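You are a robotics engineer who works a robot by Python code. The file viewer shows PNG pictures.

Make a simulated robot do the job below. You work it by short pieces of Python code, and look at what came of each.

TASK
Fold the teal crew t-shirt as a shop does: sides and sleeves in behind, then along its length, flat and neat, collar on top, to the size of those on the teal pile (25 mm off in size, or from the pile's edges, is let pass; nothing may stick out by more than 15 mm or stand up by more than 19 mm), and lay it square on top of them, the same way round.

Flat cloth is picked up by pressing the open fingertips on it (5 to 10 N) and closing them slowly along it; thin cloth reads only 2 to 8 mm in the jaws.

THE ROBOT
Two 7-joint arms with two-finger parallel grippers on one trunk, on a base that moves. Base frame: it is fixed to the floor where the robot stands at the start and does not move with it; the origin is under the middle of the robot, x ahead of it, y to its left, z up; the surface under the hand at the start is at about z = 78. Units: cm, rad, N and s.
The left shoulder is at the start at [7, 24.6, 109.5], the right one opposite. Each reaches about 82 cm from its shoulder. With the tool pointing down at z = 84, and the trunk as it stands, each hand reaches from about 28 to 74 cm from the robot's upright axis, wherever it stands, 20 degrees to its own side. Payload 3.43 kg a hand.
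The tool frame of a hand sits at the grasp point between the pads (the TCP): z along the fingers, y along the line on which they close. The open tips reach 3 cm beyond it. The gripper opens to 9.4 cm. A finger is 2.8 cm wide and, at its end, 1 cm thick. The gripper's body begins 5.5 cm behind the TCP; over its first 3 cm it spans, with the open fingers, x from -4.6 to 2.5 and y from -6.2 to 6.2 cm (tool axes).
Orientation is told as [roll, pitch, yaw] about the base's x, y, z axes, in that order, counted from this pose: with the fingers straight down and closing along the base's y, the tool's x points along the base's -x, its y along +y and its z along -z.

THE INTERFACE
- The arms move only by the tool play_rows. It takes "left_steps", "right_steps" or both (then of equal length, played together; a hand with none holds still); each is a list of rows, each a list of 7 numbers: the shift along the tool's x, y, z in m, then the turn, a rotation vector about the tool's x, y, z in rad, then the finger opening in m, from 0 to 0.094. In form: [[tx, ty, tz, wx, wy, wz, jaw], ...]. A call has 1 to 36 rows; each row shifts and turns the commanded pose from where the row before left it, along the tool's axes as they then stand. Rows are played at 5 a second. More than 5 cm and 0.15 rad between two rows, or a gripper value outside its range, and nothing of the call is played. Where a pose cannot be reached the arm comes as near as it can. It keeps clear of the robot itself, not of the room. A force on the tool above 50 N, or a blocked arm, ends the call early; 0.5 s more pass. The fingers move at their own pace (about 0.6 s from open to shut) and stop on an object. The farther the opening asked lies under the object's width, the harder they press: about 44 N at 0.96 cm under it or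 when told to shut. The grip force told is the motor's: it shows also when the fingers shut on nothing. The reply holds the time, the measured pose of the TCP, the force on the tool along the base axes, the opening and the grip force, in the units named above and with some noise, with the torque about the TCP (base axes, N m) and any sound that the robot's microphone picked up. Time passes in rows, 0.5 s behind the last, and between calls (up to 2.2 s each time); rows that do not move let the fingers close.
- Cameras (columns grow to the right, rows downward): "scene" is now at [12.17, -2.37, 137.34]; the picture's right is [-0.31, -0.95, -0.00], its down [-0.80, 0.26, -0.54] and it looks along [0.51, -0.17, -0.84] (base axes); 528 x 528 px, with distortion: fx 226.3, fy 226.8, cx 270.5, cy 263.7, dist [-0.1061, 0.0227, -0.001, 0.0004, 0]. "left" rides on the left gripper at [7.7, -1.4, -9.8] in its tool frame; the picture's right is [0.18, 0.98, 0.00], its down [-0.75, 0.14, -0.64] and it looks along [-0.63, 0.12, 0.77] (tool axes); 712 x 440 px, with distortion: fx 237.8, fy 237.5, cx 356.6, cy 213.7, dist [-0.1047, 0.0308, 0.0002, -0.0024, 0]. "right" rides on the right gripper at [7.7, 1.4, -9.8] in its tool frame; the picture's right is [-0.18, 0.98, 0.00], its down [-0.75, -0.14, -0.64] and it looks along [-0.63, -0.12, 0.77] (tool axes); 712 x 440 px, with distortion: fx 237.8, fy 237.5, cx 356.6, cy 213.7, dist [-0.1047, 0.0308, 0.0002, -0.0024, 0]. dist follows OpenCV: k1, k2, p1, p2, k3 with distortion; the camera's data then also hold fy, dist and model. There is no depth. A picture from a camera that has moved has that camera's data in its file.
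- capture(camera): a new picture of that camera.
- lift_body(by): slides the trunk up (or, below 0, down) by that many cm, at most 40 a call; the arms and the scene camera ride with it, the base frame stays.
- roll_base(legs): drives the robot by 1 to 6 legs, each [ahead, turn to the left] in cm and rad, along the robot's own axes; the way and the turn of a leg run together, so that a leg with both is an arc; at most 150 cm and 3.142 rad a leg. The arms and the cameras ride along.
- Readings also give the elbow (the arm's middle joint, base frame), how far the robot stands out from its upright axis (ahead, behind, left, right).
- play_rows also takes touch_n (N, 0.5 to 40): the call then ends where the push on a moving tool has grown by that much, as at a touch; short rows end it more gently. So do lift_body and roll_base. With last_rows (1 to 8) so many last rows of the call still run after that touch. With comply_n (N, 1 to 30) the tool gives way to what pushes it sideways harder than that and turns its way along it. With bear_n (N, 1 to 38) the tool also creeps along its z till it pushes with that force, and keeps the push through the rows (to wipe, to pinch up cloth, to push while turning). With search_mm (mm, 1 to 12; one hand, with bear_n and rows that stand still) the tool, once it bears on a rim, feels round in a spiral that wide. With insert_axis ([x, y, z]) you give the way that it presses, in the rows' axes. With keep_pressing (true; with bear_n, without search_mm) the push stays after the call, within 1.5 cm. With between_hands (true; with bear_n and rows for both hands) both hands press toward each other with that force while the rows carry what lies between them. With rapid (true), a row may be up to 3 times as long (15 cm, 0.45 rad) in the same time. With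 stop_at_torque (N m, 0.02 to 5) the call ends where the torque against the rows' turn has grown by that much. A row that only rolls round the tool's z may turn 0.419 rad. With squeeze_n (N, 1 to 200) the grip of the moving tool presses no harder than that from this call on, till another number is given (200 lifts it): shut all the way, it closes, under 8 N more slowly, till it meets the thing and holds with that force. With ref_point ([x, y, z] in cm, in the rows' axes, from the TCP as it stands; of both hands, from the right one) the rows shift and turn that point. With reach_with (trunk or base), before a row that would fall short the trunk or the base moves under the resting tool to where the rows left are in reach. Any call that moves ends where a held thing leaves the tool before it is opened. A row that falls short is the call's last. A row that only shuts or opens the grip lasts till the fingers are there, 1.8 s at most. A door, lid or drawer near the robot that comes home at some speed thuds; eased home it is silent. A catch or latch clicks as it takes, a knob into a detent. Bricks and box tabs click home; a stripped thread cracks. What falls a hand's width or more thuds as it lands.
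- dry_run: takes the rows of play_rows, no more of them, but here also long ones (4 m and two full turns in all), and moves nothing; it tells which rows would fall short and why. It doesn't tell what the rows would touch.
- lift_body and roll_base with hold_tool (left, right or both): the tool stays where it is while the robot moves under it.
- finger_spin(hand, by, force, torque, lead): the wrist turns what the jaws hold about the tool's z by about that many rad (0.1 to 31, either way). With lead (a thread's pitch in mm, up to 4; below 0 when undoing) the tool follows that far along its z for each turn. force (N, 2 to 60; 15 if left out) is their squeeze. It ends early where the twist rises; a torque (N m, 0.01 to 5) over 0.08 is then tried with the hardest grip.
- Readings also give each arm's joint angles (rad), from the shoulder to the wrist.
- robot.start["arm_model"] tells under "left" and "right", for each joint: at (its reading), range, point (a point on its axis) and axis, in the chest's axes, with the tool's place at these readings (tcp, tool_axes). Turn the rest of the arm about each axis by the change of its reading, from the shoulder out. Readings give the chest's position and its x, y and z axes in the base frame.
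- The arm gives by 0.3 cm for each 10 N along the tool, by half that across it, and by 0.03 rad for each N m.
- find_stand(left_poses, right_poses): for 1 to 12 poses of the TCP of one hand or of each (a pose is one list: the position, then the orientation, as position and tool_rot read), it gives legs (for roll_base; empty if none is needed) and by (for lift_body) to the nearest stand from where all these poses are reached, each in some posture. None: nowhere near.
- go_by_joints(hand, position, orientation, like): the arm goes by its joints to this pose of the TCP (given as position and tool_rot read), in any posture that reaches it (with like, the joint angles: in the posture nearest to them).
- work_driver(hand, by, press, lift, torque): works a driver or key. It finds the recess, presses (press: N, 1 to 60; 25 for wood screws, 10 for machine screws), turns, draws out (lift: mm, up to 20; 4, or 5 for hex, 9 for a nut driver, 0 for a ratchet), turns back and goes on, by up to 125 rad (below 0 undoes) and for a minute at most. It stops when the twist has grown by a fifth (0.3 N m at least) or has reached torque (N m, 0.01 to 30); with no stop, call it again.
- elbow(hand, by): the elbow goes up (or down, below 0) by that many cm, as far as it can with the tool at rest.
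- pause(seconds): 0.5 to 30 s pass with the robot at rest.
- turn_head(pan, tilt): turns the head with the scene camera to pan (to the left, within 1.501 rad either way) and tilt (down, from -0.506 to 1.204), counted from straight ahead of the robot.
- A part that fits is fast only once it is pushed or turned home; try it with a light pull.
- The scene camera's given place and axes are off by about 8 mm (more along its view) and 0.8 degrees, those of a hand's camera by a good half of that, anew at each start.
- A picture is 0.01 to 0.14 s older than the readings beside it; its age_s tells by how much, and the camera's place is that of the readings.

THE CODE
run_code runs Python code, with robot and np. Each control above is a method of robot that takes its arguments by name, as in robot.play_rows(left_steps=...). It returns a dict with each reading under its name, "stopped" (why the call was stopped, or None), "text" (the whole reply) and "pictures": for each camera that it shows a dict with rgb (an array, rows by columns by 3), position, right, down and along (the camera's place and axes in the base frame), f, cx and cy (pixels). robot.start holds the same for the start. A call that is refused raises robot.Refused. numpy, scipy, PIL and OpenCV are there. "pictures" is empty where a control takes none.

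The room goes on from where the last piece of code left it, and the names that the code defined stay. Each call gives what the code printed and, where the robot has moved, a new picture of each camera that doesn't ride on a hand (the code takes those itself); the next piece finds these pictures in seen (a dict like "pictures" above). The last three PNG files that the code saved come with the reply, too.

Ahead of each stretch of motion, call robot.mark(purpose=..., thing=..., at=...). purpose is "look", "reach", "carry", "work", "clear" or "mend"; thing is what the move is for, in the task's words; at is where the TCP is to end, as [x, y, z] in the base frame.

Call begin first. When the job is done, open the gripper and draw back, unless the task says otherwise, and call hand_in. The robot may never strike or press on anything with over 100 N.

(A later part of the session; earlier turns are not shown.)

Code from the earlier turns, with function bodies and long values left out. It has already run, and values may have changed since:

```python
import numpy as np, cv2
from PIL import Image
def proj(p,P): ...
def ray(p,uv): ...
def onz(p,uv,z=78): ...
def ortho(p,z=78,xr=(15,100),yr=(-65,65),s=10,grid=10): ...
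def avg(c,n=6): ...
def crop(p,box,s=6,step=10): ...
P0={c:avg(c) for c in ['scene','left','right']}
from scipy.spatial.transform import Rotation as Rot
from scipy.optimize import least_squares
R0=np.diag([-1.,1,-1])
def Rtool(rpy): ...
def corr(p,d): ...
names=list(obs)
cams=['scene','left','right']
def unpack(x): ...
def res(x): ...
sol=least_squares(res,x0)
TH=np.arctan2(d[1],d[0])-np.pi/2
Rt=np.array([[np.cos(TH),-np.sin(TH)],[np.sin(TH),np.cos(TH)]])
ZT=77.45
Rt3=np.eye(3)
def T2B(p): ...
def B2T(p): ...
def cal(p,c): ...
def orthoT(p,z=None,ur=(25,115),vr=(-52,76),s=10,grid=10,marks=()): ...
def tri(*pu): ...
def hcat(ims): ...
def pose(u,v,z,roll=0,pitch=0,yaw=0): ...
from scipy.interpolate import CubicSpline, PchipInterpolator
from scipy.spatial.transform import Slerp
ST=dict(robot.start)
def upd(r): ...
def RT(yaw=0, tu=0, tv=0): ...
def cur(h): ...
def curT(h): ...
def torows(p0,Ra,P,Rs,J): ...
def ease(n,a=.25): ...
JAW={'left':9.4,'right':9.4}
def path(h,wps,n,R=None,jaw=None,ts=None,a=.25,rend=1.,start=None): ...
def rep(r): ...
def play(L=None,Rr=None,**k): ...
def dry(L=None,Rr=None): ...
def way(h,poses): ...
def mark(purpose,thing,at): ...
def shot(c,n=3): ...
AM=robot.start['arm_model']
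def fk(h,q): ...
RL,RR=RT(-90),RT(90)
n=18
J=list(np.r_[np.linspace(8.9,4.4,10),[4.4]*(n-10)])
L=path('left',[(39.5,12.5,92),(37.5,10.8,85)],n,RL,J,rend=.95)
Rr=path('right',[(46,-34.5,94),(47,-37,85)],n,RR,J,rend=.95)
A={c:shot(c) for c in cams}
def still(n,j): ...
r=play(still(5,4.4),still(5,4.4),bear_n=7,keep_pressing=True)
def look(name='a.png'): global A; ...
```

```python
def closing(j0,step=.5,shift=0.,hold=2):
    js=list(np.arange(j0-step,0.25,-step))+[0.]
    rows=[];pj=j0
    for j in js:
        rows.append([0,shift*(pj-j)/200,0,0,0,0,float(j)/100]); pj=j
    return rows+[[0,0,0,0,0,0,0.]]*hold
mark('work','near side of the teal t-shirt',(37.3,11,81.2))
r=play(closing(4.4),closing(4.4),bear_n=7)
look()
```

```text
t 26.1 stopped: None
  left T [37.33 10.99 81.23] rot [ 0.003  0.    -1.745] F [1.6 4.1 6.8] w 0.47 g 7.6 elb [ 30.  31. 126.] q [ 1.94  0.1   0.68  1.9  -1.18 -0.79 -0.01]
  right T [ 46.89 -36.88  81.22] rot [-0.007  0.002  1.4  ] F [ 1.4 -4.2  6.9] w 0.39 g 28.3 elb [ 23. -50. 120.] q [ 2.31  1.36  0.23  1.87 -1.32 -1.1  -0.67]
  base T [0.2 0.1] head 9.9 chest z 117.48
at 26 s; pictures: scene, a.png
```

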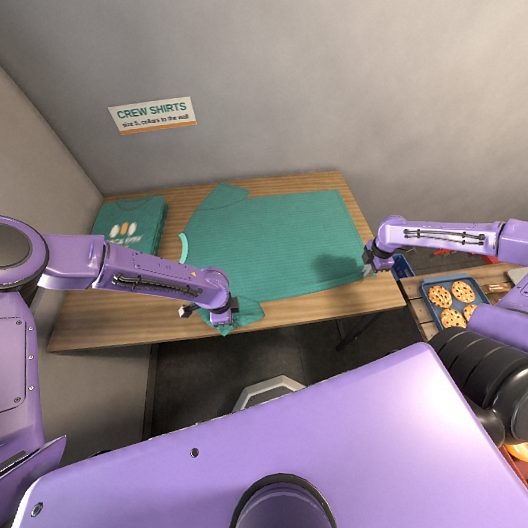

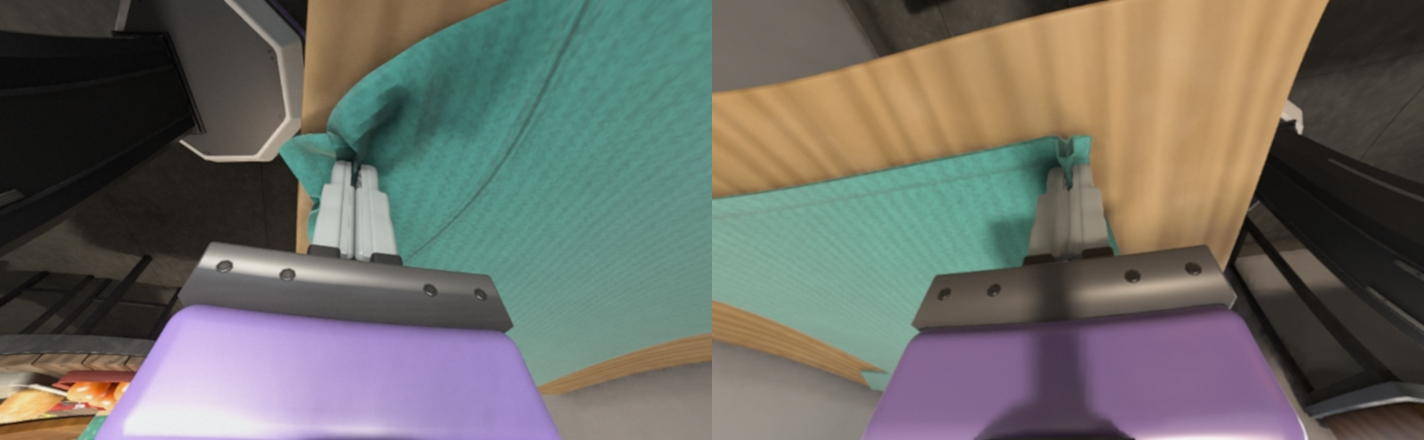

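```python
_res=res
def res2(x):
    r=_res(x); return np.r_[r,(x[18]-78.0)/.03]
sol=least_squares(res2,sol.x); CAL,zt,fg,XY=unpack(sol.x); X=dict(zip(names,XY)); ZT=78.0
print(sol.cost,CAL)
for n in names: print(n,(Rt.T@X[n]).round(1),end='; ')
Q0={c:cal(P0[c],c) for c in cams}
print(tri((Q0['scene'],(101.3,215.6)),(Q0['right'],(679.5,242.5))))
look()
orthoT(A['scene']).save('b.png')
# column front from the right hand camera
print('column',[onz(A['right'],[(536,190),(541,118)],z).round(1).tolist() for z in (20,25,30)])
crop(A['left'],(250,80,460,230),5).save('c.png')
```

```text
16.562807580168748 {'scene': array([-0.54146289, -0.02418098,  0.68701481,  0.00516949, -0.01563207,
        0.0046224 ]), 'left': array([ 0.36169387,  0.03104503, -0.83235714,  0.00273849, -0.00204077,
       -0.00399921]), 'right': array([-0.21652213, -0.06062535, -1.0112359 ,  0.00668932,  0.00235894,
       -0.00598546])}
armN [43.7  1.2]; slN [39.1 -0.9]; hemN [ 43.8 -40.3]; tNR [ 33.9 -45.9]; shN [47.5 23.9]; cNo [59.5 28.6]; cNi [60.9 30. ]; cFo [77.7 28.4]; cFi [76.2 29.9]; tNL [34. 69.]; hemF [ 92.9 -40.3]; armF [93.   0.8]; slF [98.4 -0.9]; tFR [105.  -45.8]; tipF [106.9  12.5]; shF [89.7 23.2]; (array([75.84, 52.83, 83.8 ]), [np.float64(0.1), np.float64(0.1)])
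column [[[-10.1, 14.7, 20.0], [-8.7, -14.0, 20.0]], [[-6.8, 10.0, 25.0], [-5.5, -16.7, 25.0]], [[-3.5, 5.3, 30.0], [-2.3, -19.4, 30.0]]]
at 26 s; pictures: a.png, b.png, c.png
```

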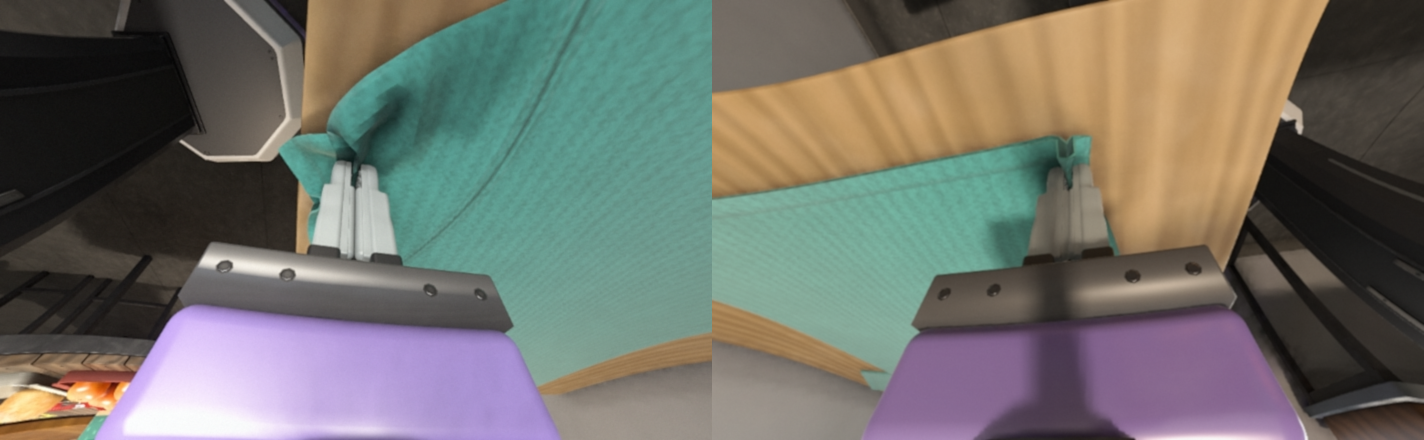

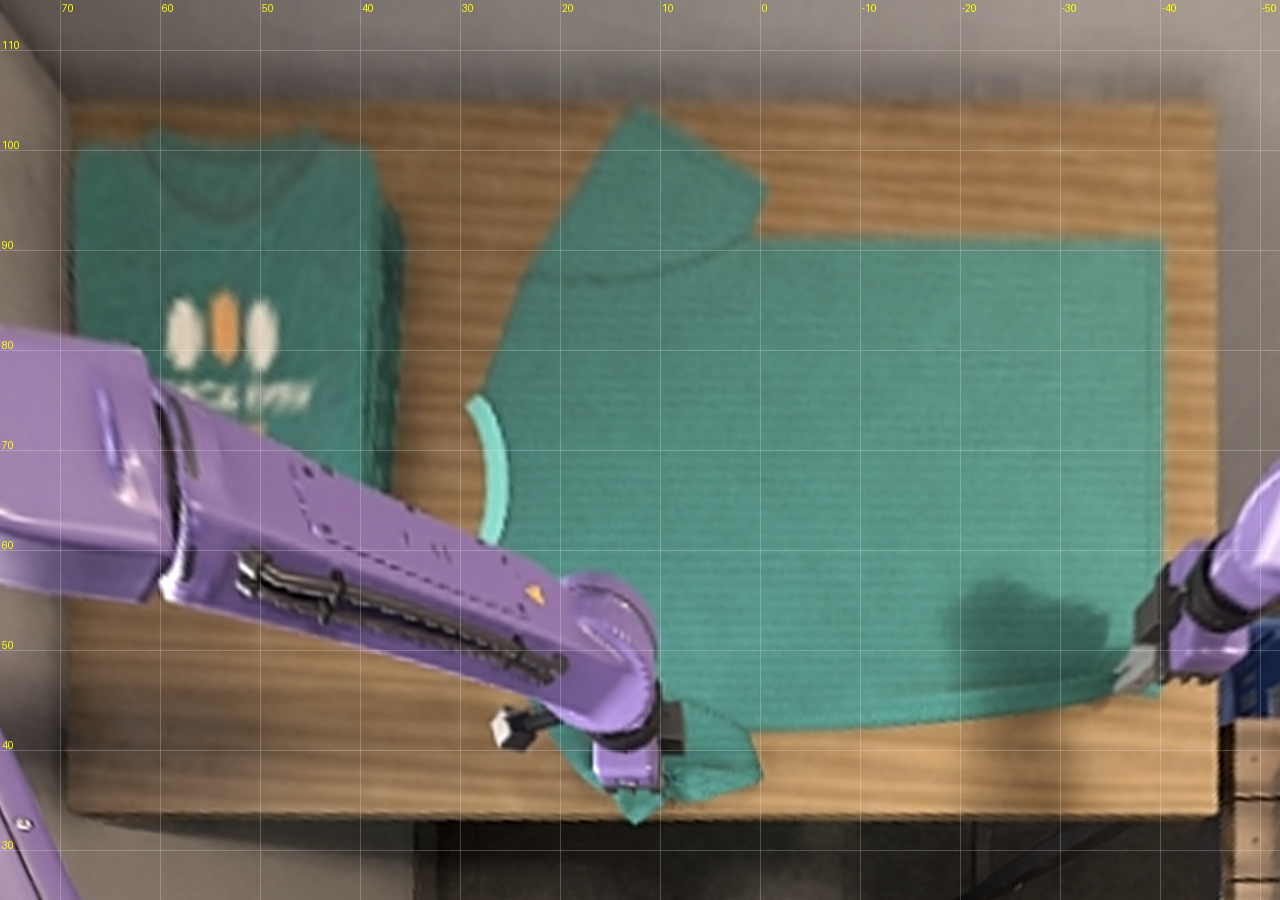

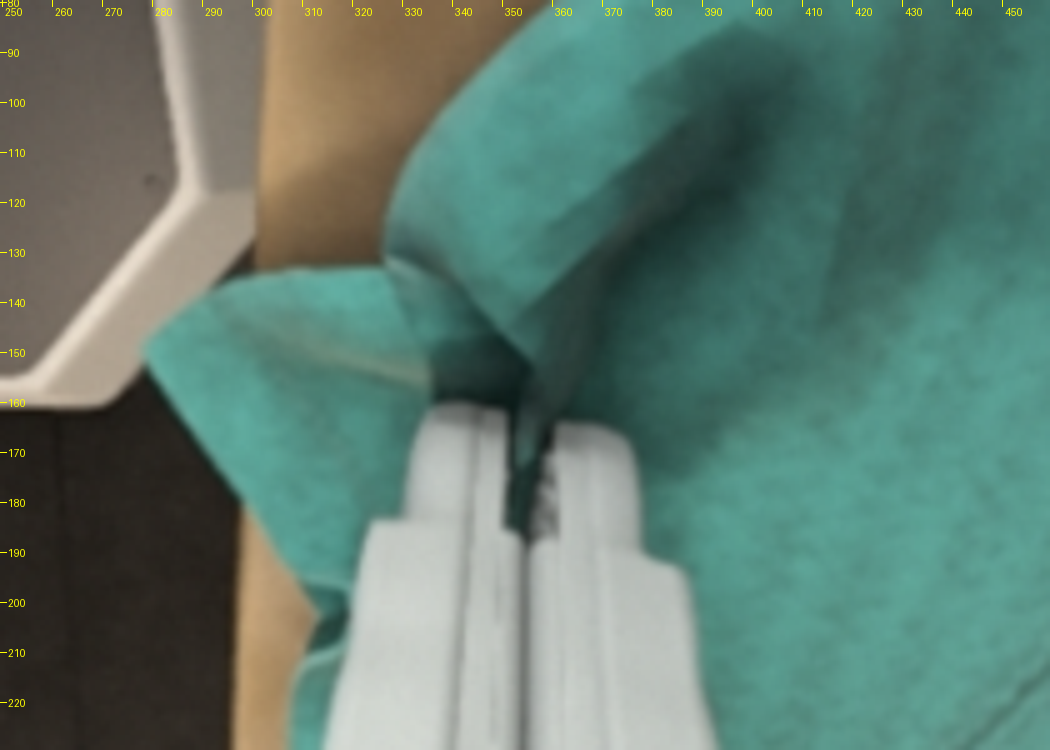

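```python
mark('work','near side of the teal t-shirt',(24.3,11,82))
L=path('left',[(36.5,11,81.9),(24.3,11,82.0)],14,RL); Rr=path('right',[(46.1,-36.9,81.9),(33.9,-36.9,82.0)],14,RR)
dry(L,Rr)
r=play(L,Rr)
look()
orthoT(A['scene'],ur=(15,105)).save('b.png')
```

```text
every row is in reach
t 29.4 stopped: None
  left T [24.34 11.04 81.65] rot [ 0.003 -0.002 -1.745] F [ 3.1  3.3 -1.3] w 0.47 g 6.7 elb [ 29.  28. 129.] q [ 2.07 -0.01  0.64  2.31 -1.63 -0.66  0.62]
  right T [ 33.95 -36.97  81.84] rot [ 0.002 -0.002  1.396] F [ 1.6 -3.5  1.3] w 0.39 g 27.7 elb [  3. -49. 107.] q [ 2.11  2.2   0.62  2.29 -1.61 -1.71 -0.59]
  base T [0.2 0.1] head 9.9 chest z 117.41
at 30 s; pictures: scene, a.png, b.png
```

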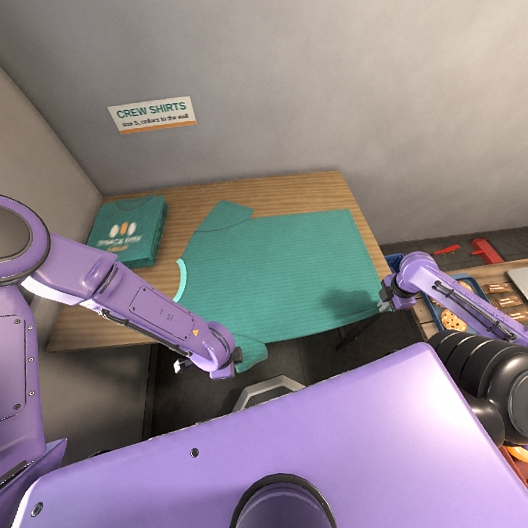

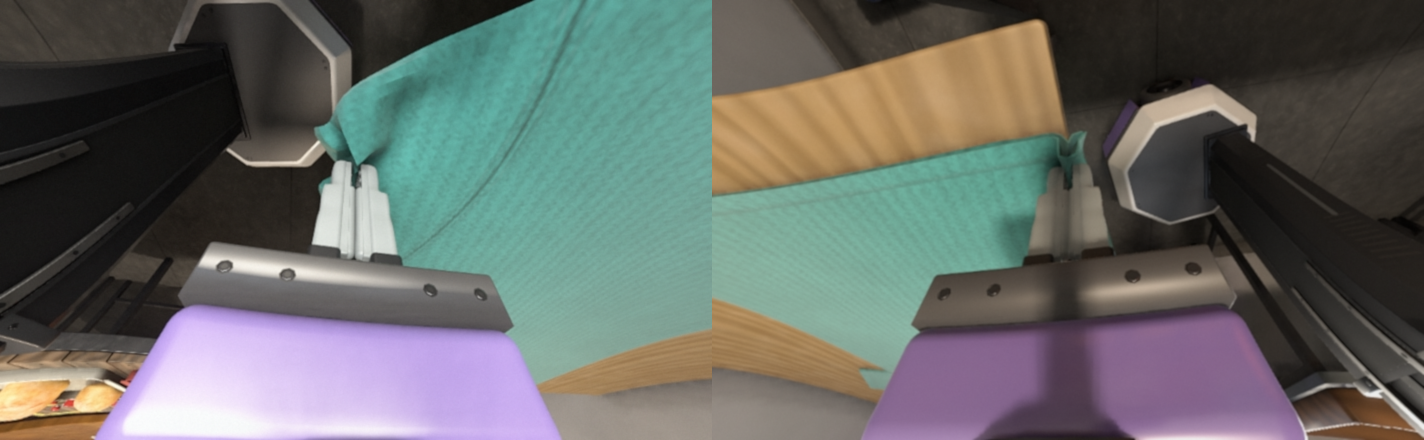

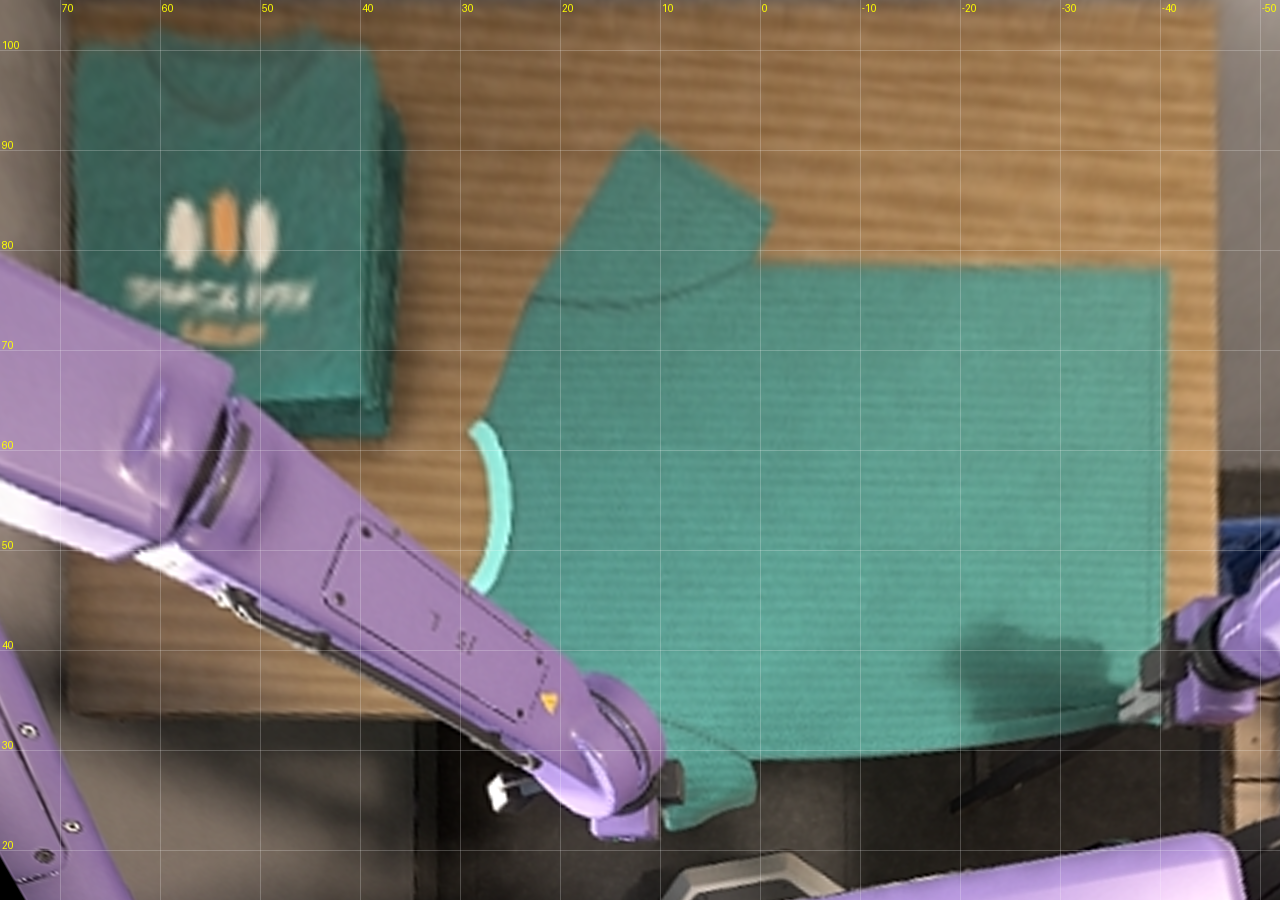

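```python
def tipT(h):
    p,R=cur(h); return B2T(p+3*R[:,2])
def via_tips(h,tips,Rs,J=None):
    p0,Ra=cur(h); P=[T2B(t)-3*R[:,2] for t,R in zip(tips,Rs)]
    rows=torows(p0,Ra,P,Rs,[JAW[h]]*len(P) if J is None else J); a=np.array(rows)
    assert np.linalg.norm(a[:,:3],axis=1).max()<.05 and np.linalg.norm(a[:,3:6],axis=1).max()<.15
    return rows
def arc(h,end,H,n,yaw,tu1=0,tv1=0,slack=.07,tu0=0,tv0=0):
    t0=tipT(h); end=np.array(end,float); s=ease(n,.2); th=np.pi*s
    k=1-slack*np.sin(2*th)**2
    f=(1-k*np.cos(th))/2
    tips=t0+(end-t0)*f[:,None]
    base=t0[2]+(end[2]-t0[2])*f
    tips[:,2]=base+(ZT+H-(t0[2]+end[2])/2)*np.sin(th)*k
    w=np.clip((s-.3)/.65,0,1); w=w*w*(3-2*w)
    return via_tips(h,tips,[RT(yaw,tu0+(tu1-tu0)*x,tv0+(tv1-tv0)*x) for x in w])
n=26
L=arc('left',(55.2,10.7,79.8),15.5,n,-90,0); Rr=arc('right',(45.0,-37.0,79.9),6.0,n,90,-30)
dry(L,Rr)
mark('work','near side of the teal t-shirt',(55.2,10.7,82.8))
r=play(L,Rr)
look()
orthoT(A['scene'],ur=(25,100)).save('b.png')
```

```text
every row is in reach
t 35.1 stopped: None
  left T [55.2  10.73 82.71] rot [-0.007  0.    -1.745] F [ 2.1  3.7 -0.4] w 0.47 g 7.0 elb [ 32.  28. 118.] q [ 1.67 -0.02  0.83  1.06 -0.73 -1.19 -0.54]
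  right T [ 46.51 -36.9   82.4 ] rot [0.531 0.002 1.4  ] F [-0.2 -3.7  3. ] w 0.39 g 27.4 elb [ 31. -44. 120.] q [ 1.86  1.05  0.58  1.46 -0.59 -1.64 -0.77]
  base T [0.2 0.1] head 9.9 chest z 117.55
at 35 s; pictures: scene, a.png, b.png
```

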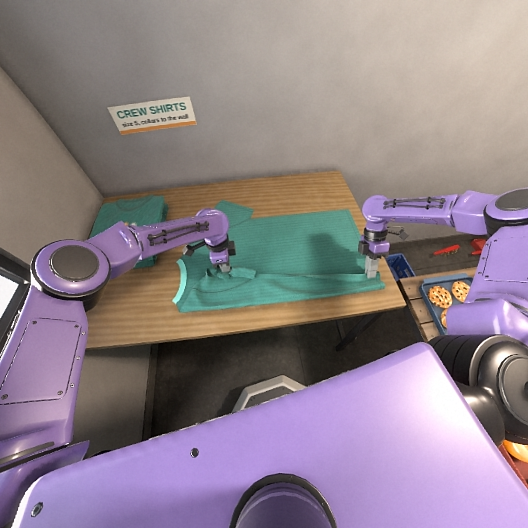

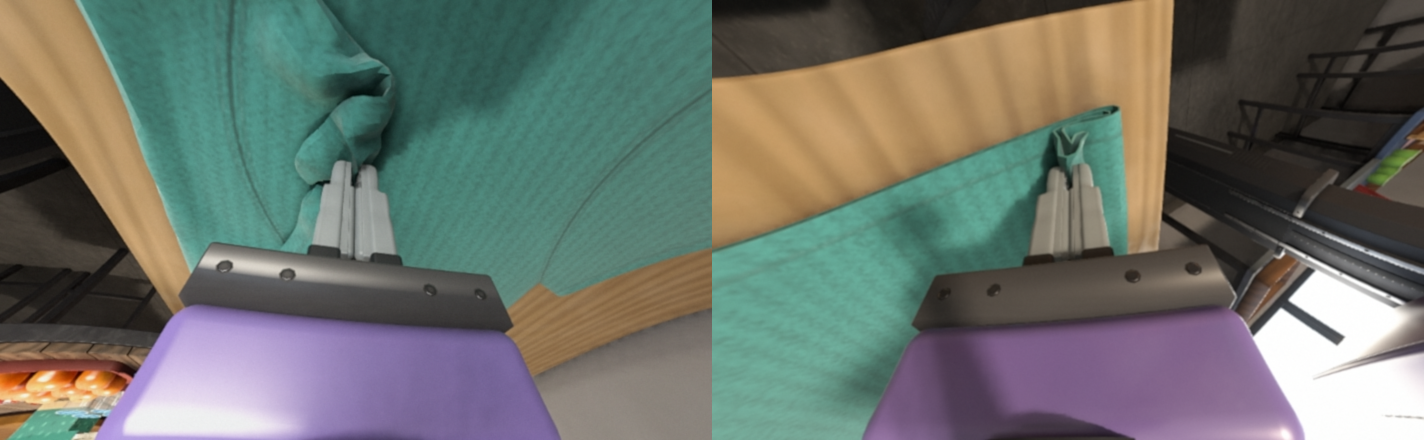

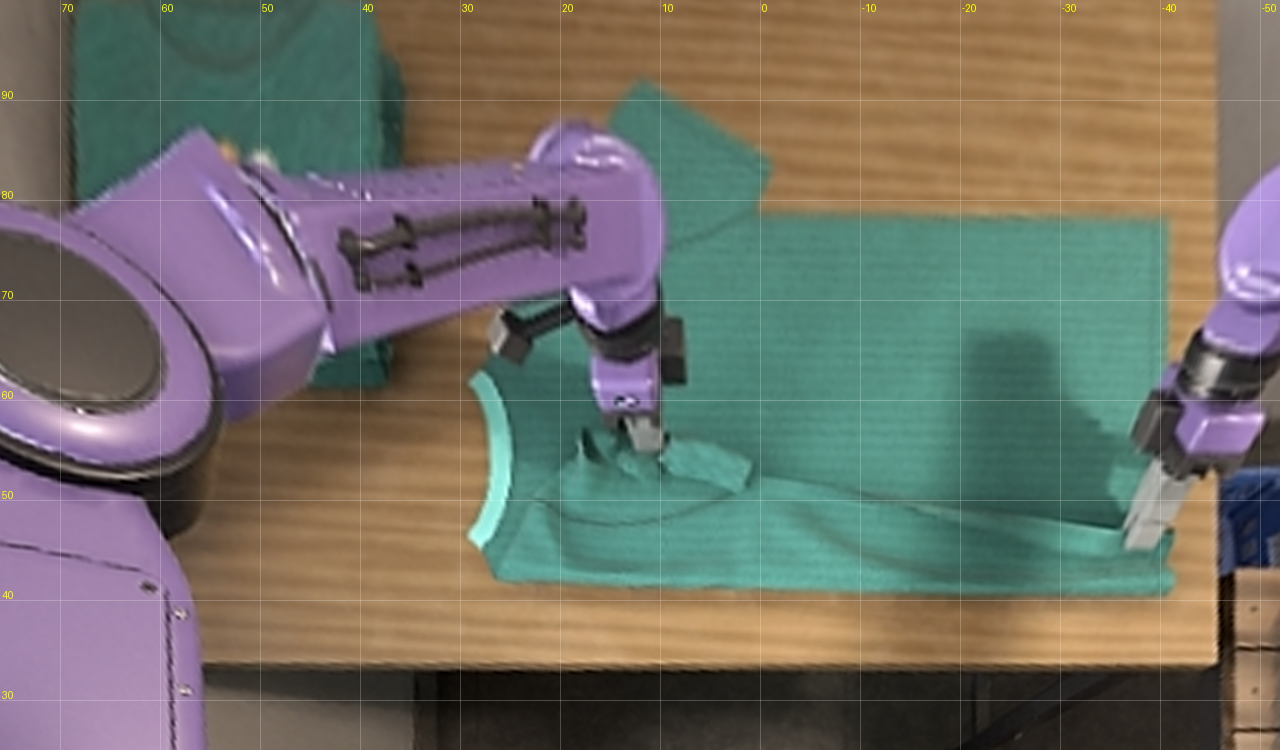

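```python
A={c:shot(c,6) for c in cams}
crop(A['left'],(200,0,460,260),4).save('a.png')
crop(A['right'],(280,80,450,260),5).save('b.png')
crop(A['scene'],(165,235,395,320),6).save('c.png')
```

```text
at 35 s; pictures: a.png, b.png, c.png
```

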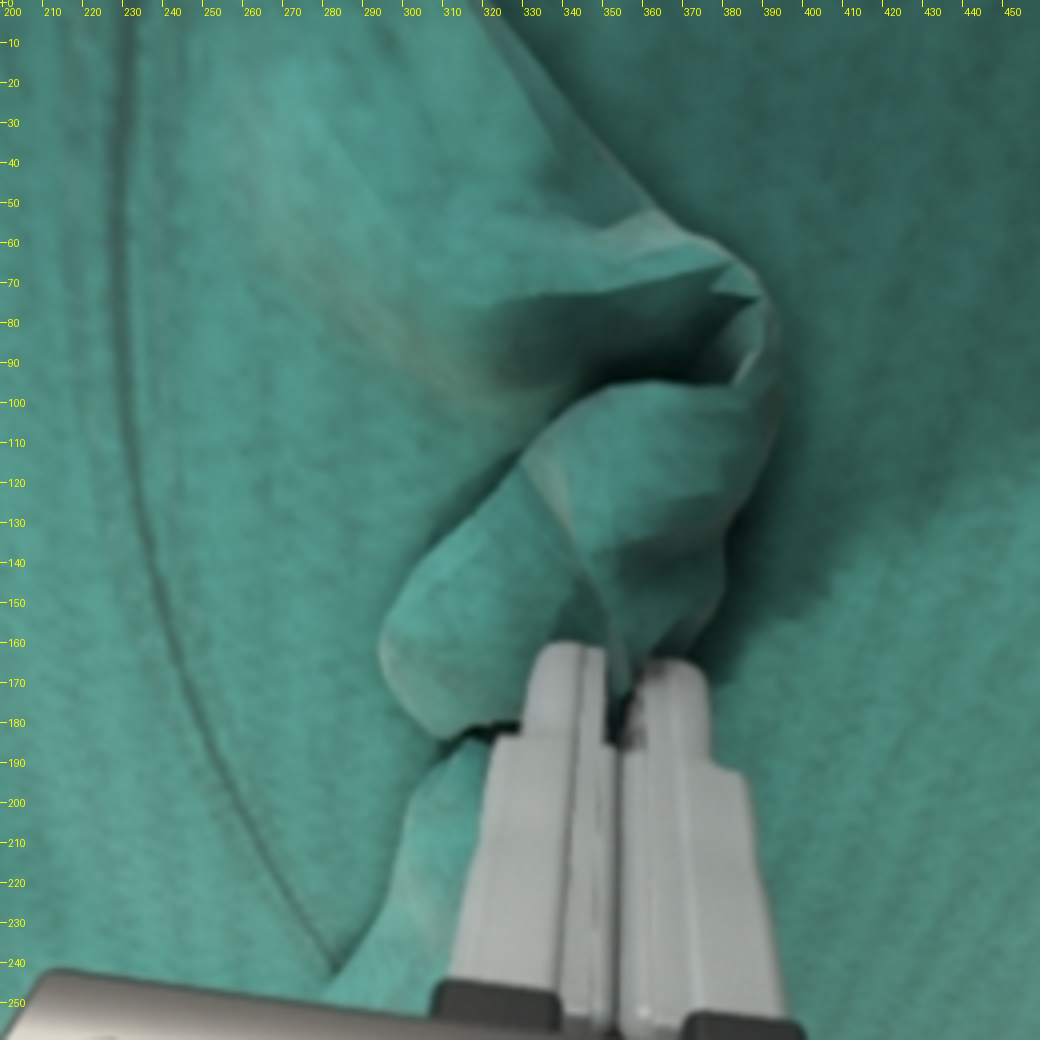

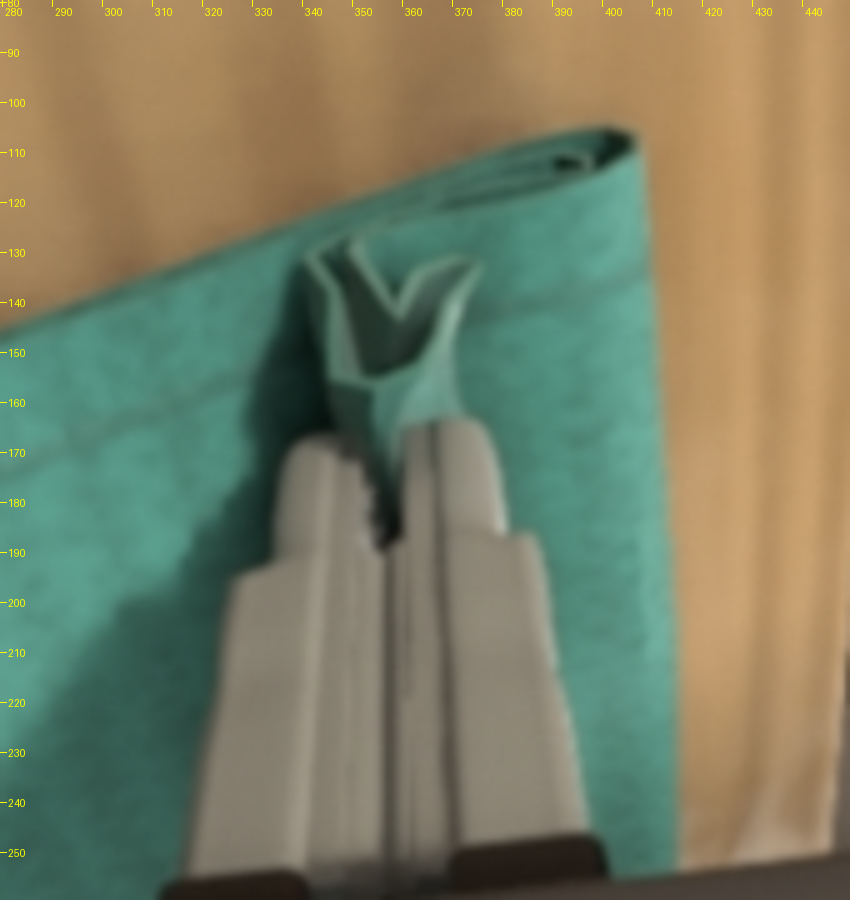

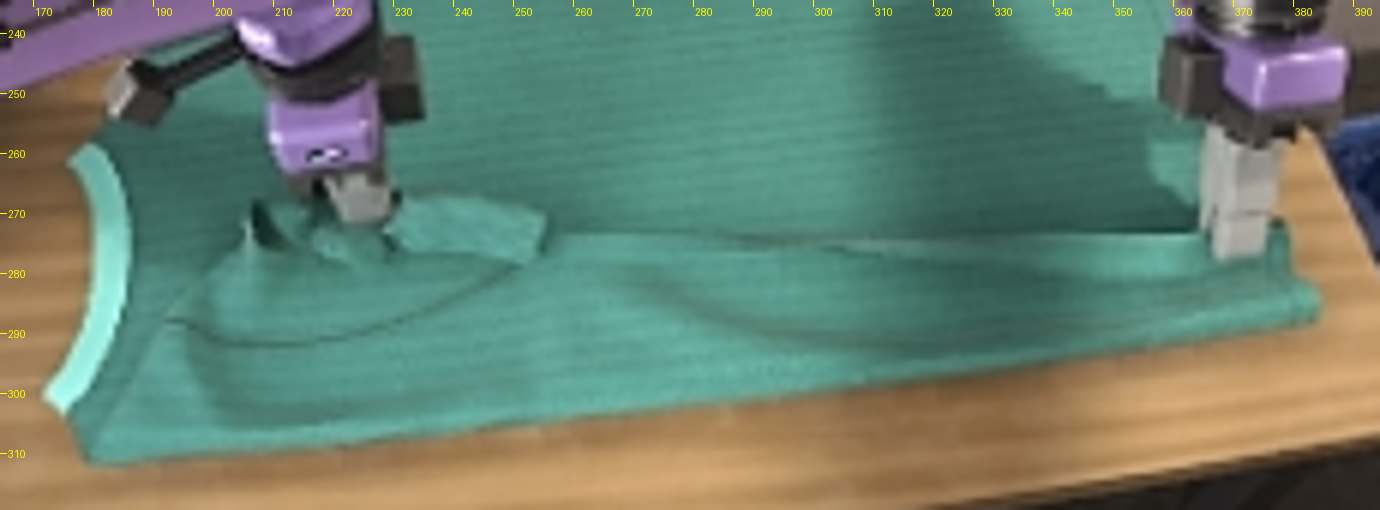

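```python
mark('clear','near side of the teal t-shirt',(58,10.7,82.6))
n=5; J=[1.2,2.2,3.2,4.0,4.4]
pl=curT('left'); pr=curT('right')
L=path('left',[pl+[2.8,0,-.1]],n,None,J,a=0); Rr=path('right',[pr+[3.0,0,-1.0]],n,RT(90,-30),J,a=0)
r=play(L,Rr)
look()
crop(A['scene'],(165,235,395,320),6).save('c.png')
```

```text
t 37.4 stopped: None
  left T [57.95 10.76 82.58] rot [-0.003 -0.002 -1.747] F [ 1.1  3.7 -1. ] w 4.45 g 0.0 elb [ 32.  25. 116.] q [ 1.57 -0.1   0.86  0.8  -0.66 -1.29 -0.63]
  right T [ 49.44 -36.75  82.32] rot [0.515 0.003 1.401] F [-7.6 -4.2 28.9] w 4.21 g 0.1 elb [ 33. -42. 119.] q [ 1.78  0.95  0.61  1.3  -0.51 -1.65 -0.84]
  base T [0.2 0.1] head 9.9 chest z 117.55
at 38 s; pictures: scene, a.png, c.png
```

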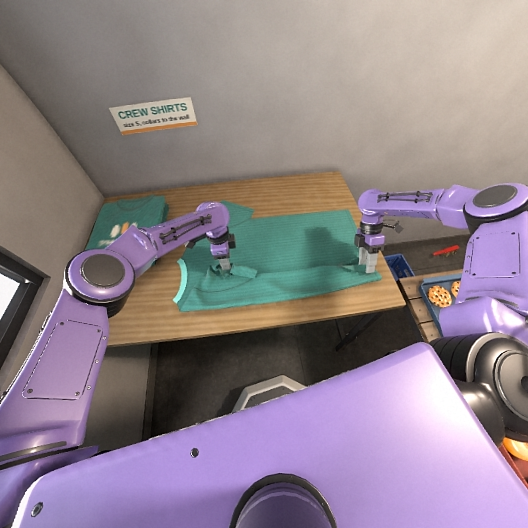

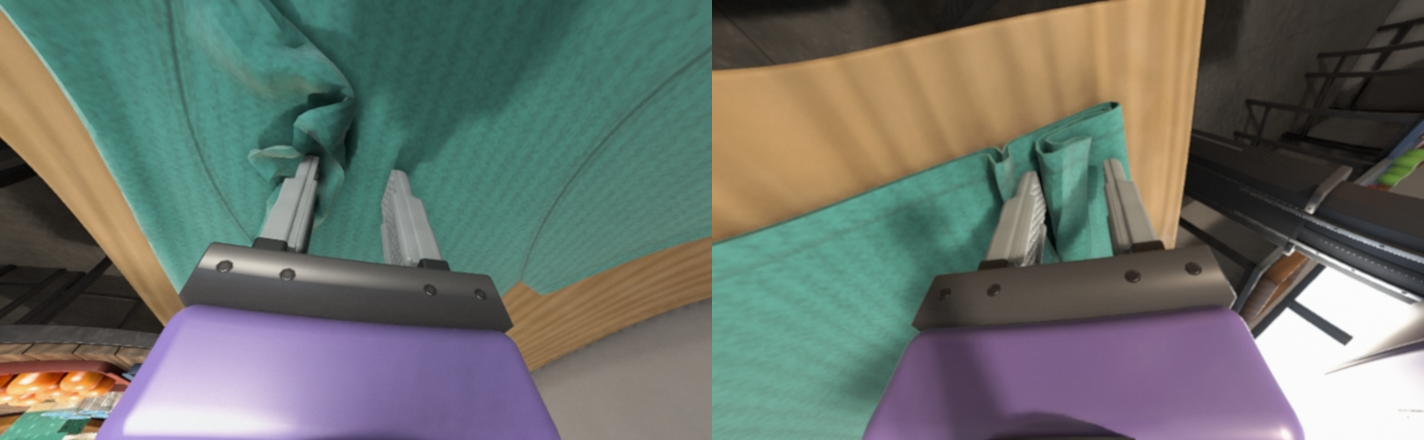

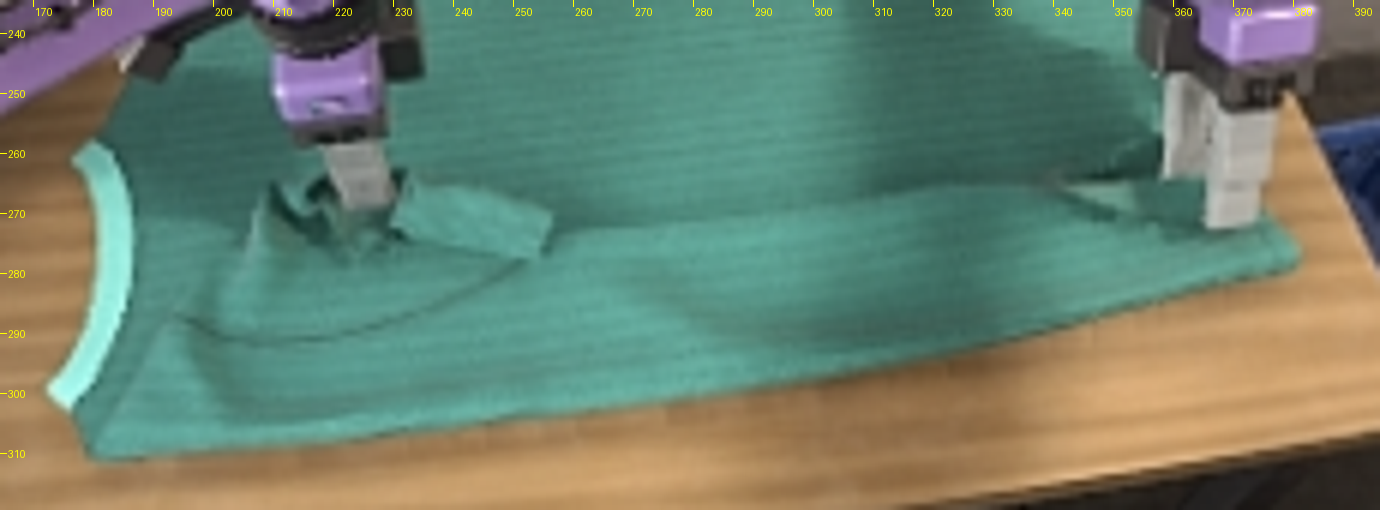

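```python
orthoT(A['scene'],ur=(30,100),vr=(-50,40),s=14,grid=5).save('b.png')
crop(A['right'],(240,80,450,260),5).save('a.png')
crop(A['left'],(200,0,460,260),4).save('c.png')
p,R=cur('right')
for sy in(-1,1): print(B2T(p+R@np.array([0,sy*2.1,3])).round(1),B2T(p+R@np.array([0,sy*3.1,3])).round(1))
```

```text
[ 49.8 -36.8  78.7] [ 50.7 -36.8  78.2]
[ 46.1 -36.8  80.7] [ 45.3 -36.8  81.2]
at 38 s; pictures: b.png, a.png, c.png
```

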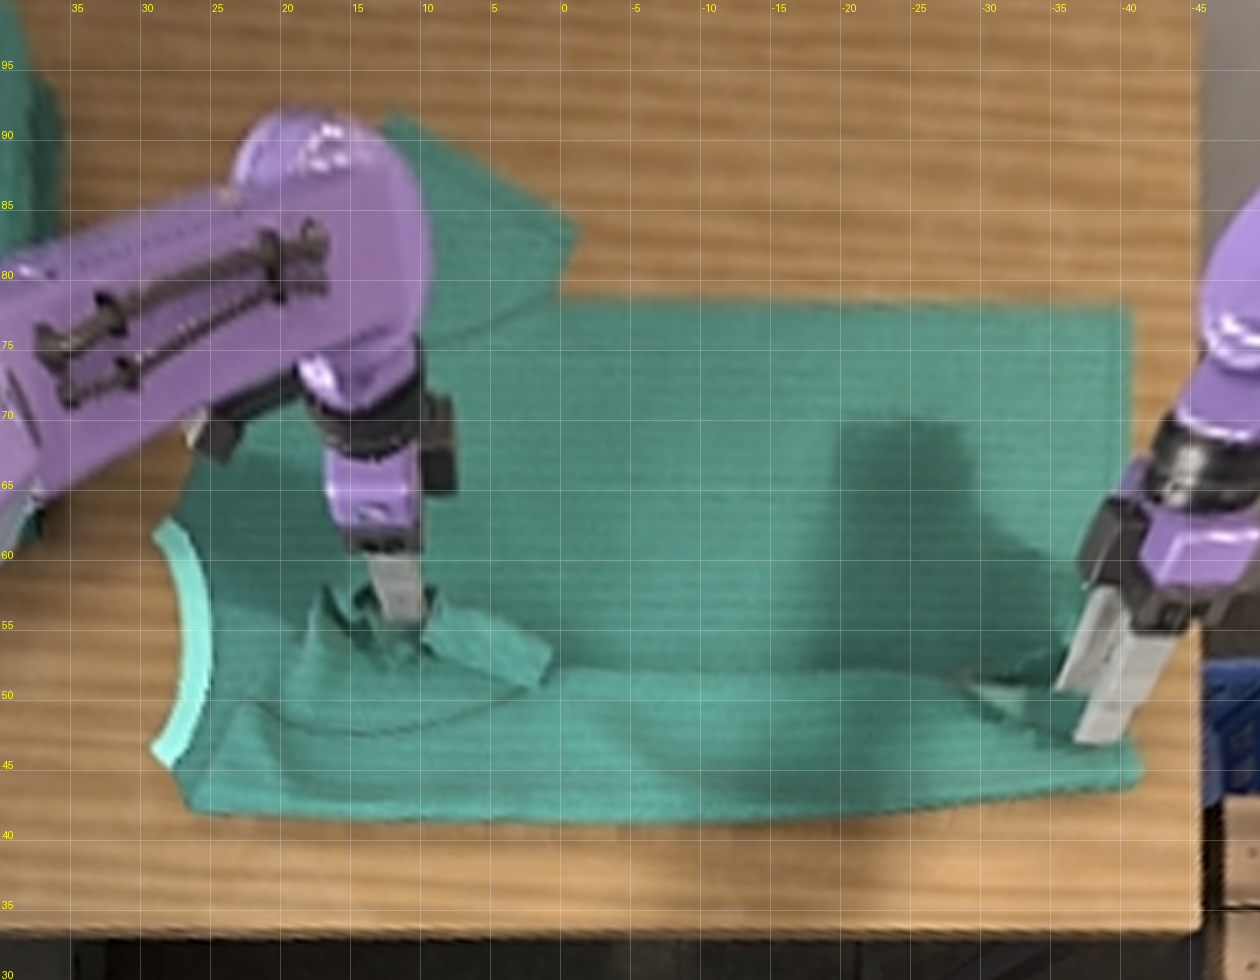

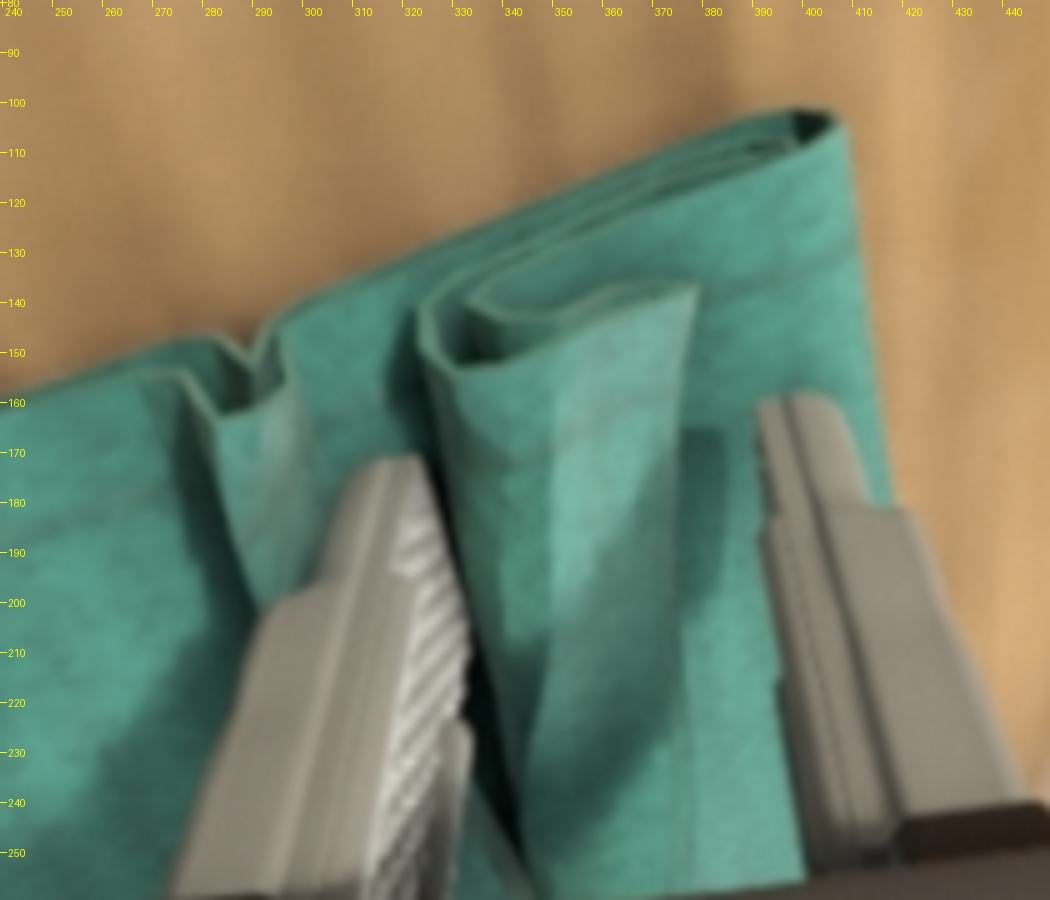

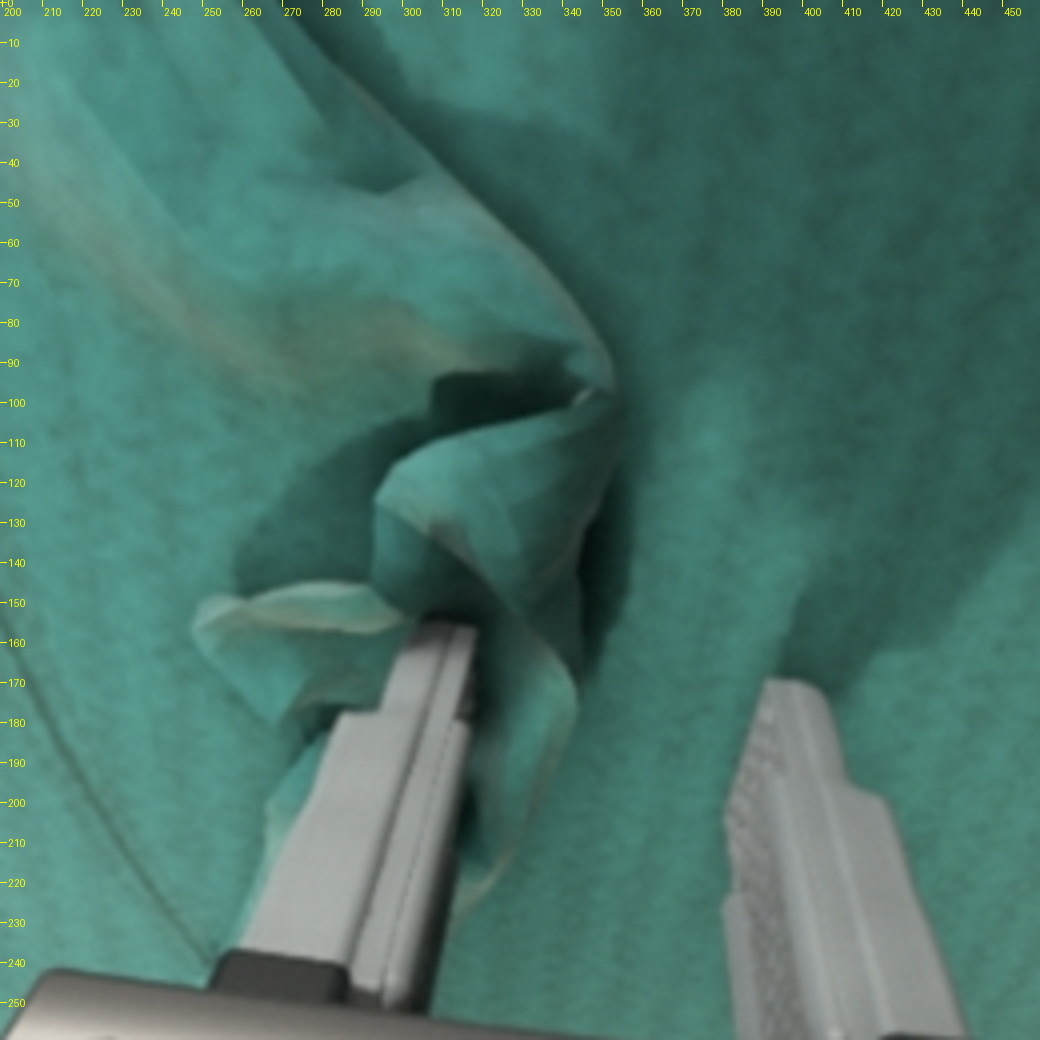

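```python
mark('mend','hem corner of the teal t-shirt',(46.1,-36.8,82.3))
pl=curT('left'); pr=curT('right')
n=9
L=path('left',[pl+[-.3,0,2.2],pl+[-3.5,.8,2.6]],n,None,list(np.linspace(4.8,8.0,n)))
p0,Ra=cur('right')
offs=[[0,0,.5],[0,0,.72]]+[[-3.3*s,0,.72] for s in ease(n-2,.3)]
Rr=torows(p0,Ra,[p0+T2B(o) for o in offs],[Ra]*n,[4.4]*n)
r=play(L,Rr)
look()
orthoT(A['scene'],ur=(30,100),vr=(-50,40),s=14,grid=5).save('b.png')
```

```text
t 40.6 stopped: None
  left T [54.44 11.5  85.16] rot [-0.005  0.002 -1.744] F [ 1.8  4.2 -1. ] w 7.96 g 0.0 elb [ 31.  29. 120.] q [ 1.74  0.04  0.86  1.16 -0.74 -1.2  -0.49]
  right T [ 46.39 -36.85  82.39] rot [0.513 0.    1.402] F [ 1.9 -2.7  9.1] w 4.41 g 0.0 elb [ 31. -44. 120.] q [ 1.88  1.05  0.55  1.47 -0.61 -1.61 -0.78]
  base T [0.2 0.1] head 9.9 chest z 117.65
at 41 s; pictures: scene, a.png, b.png
```

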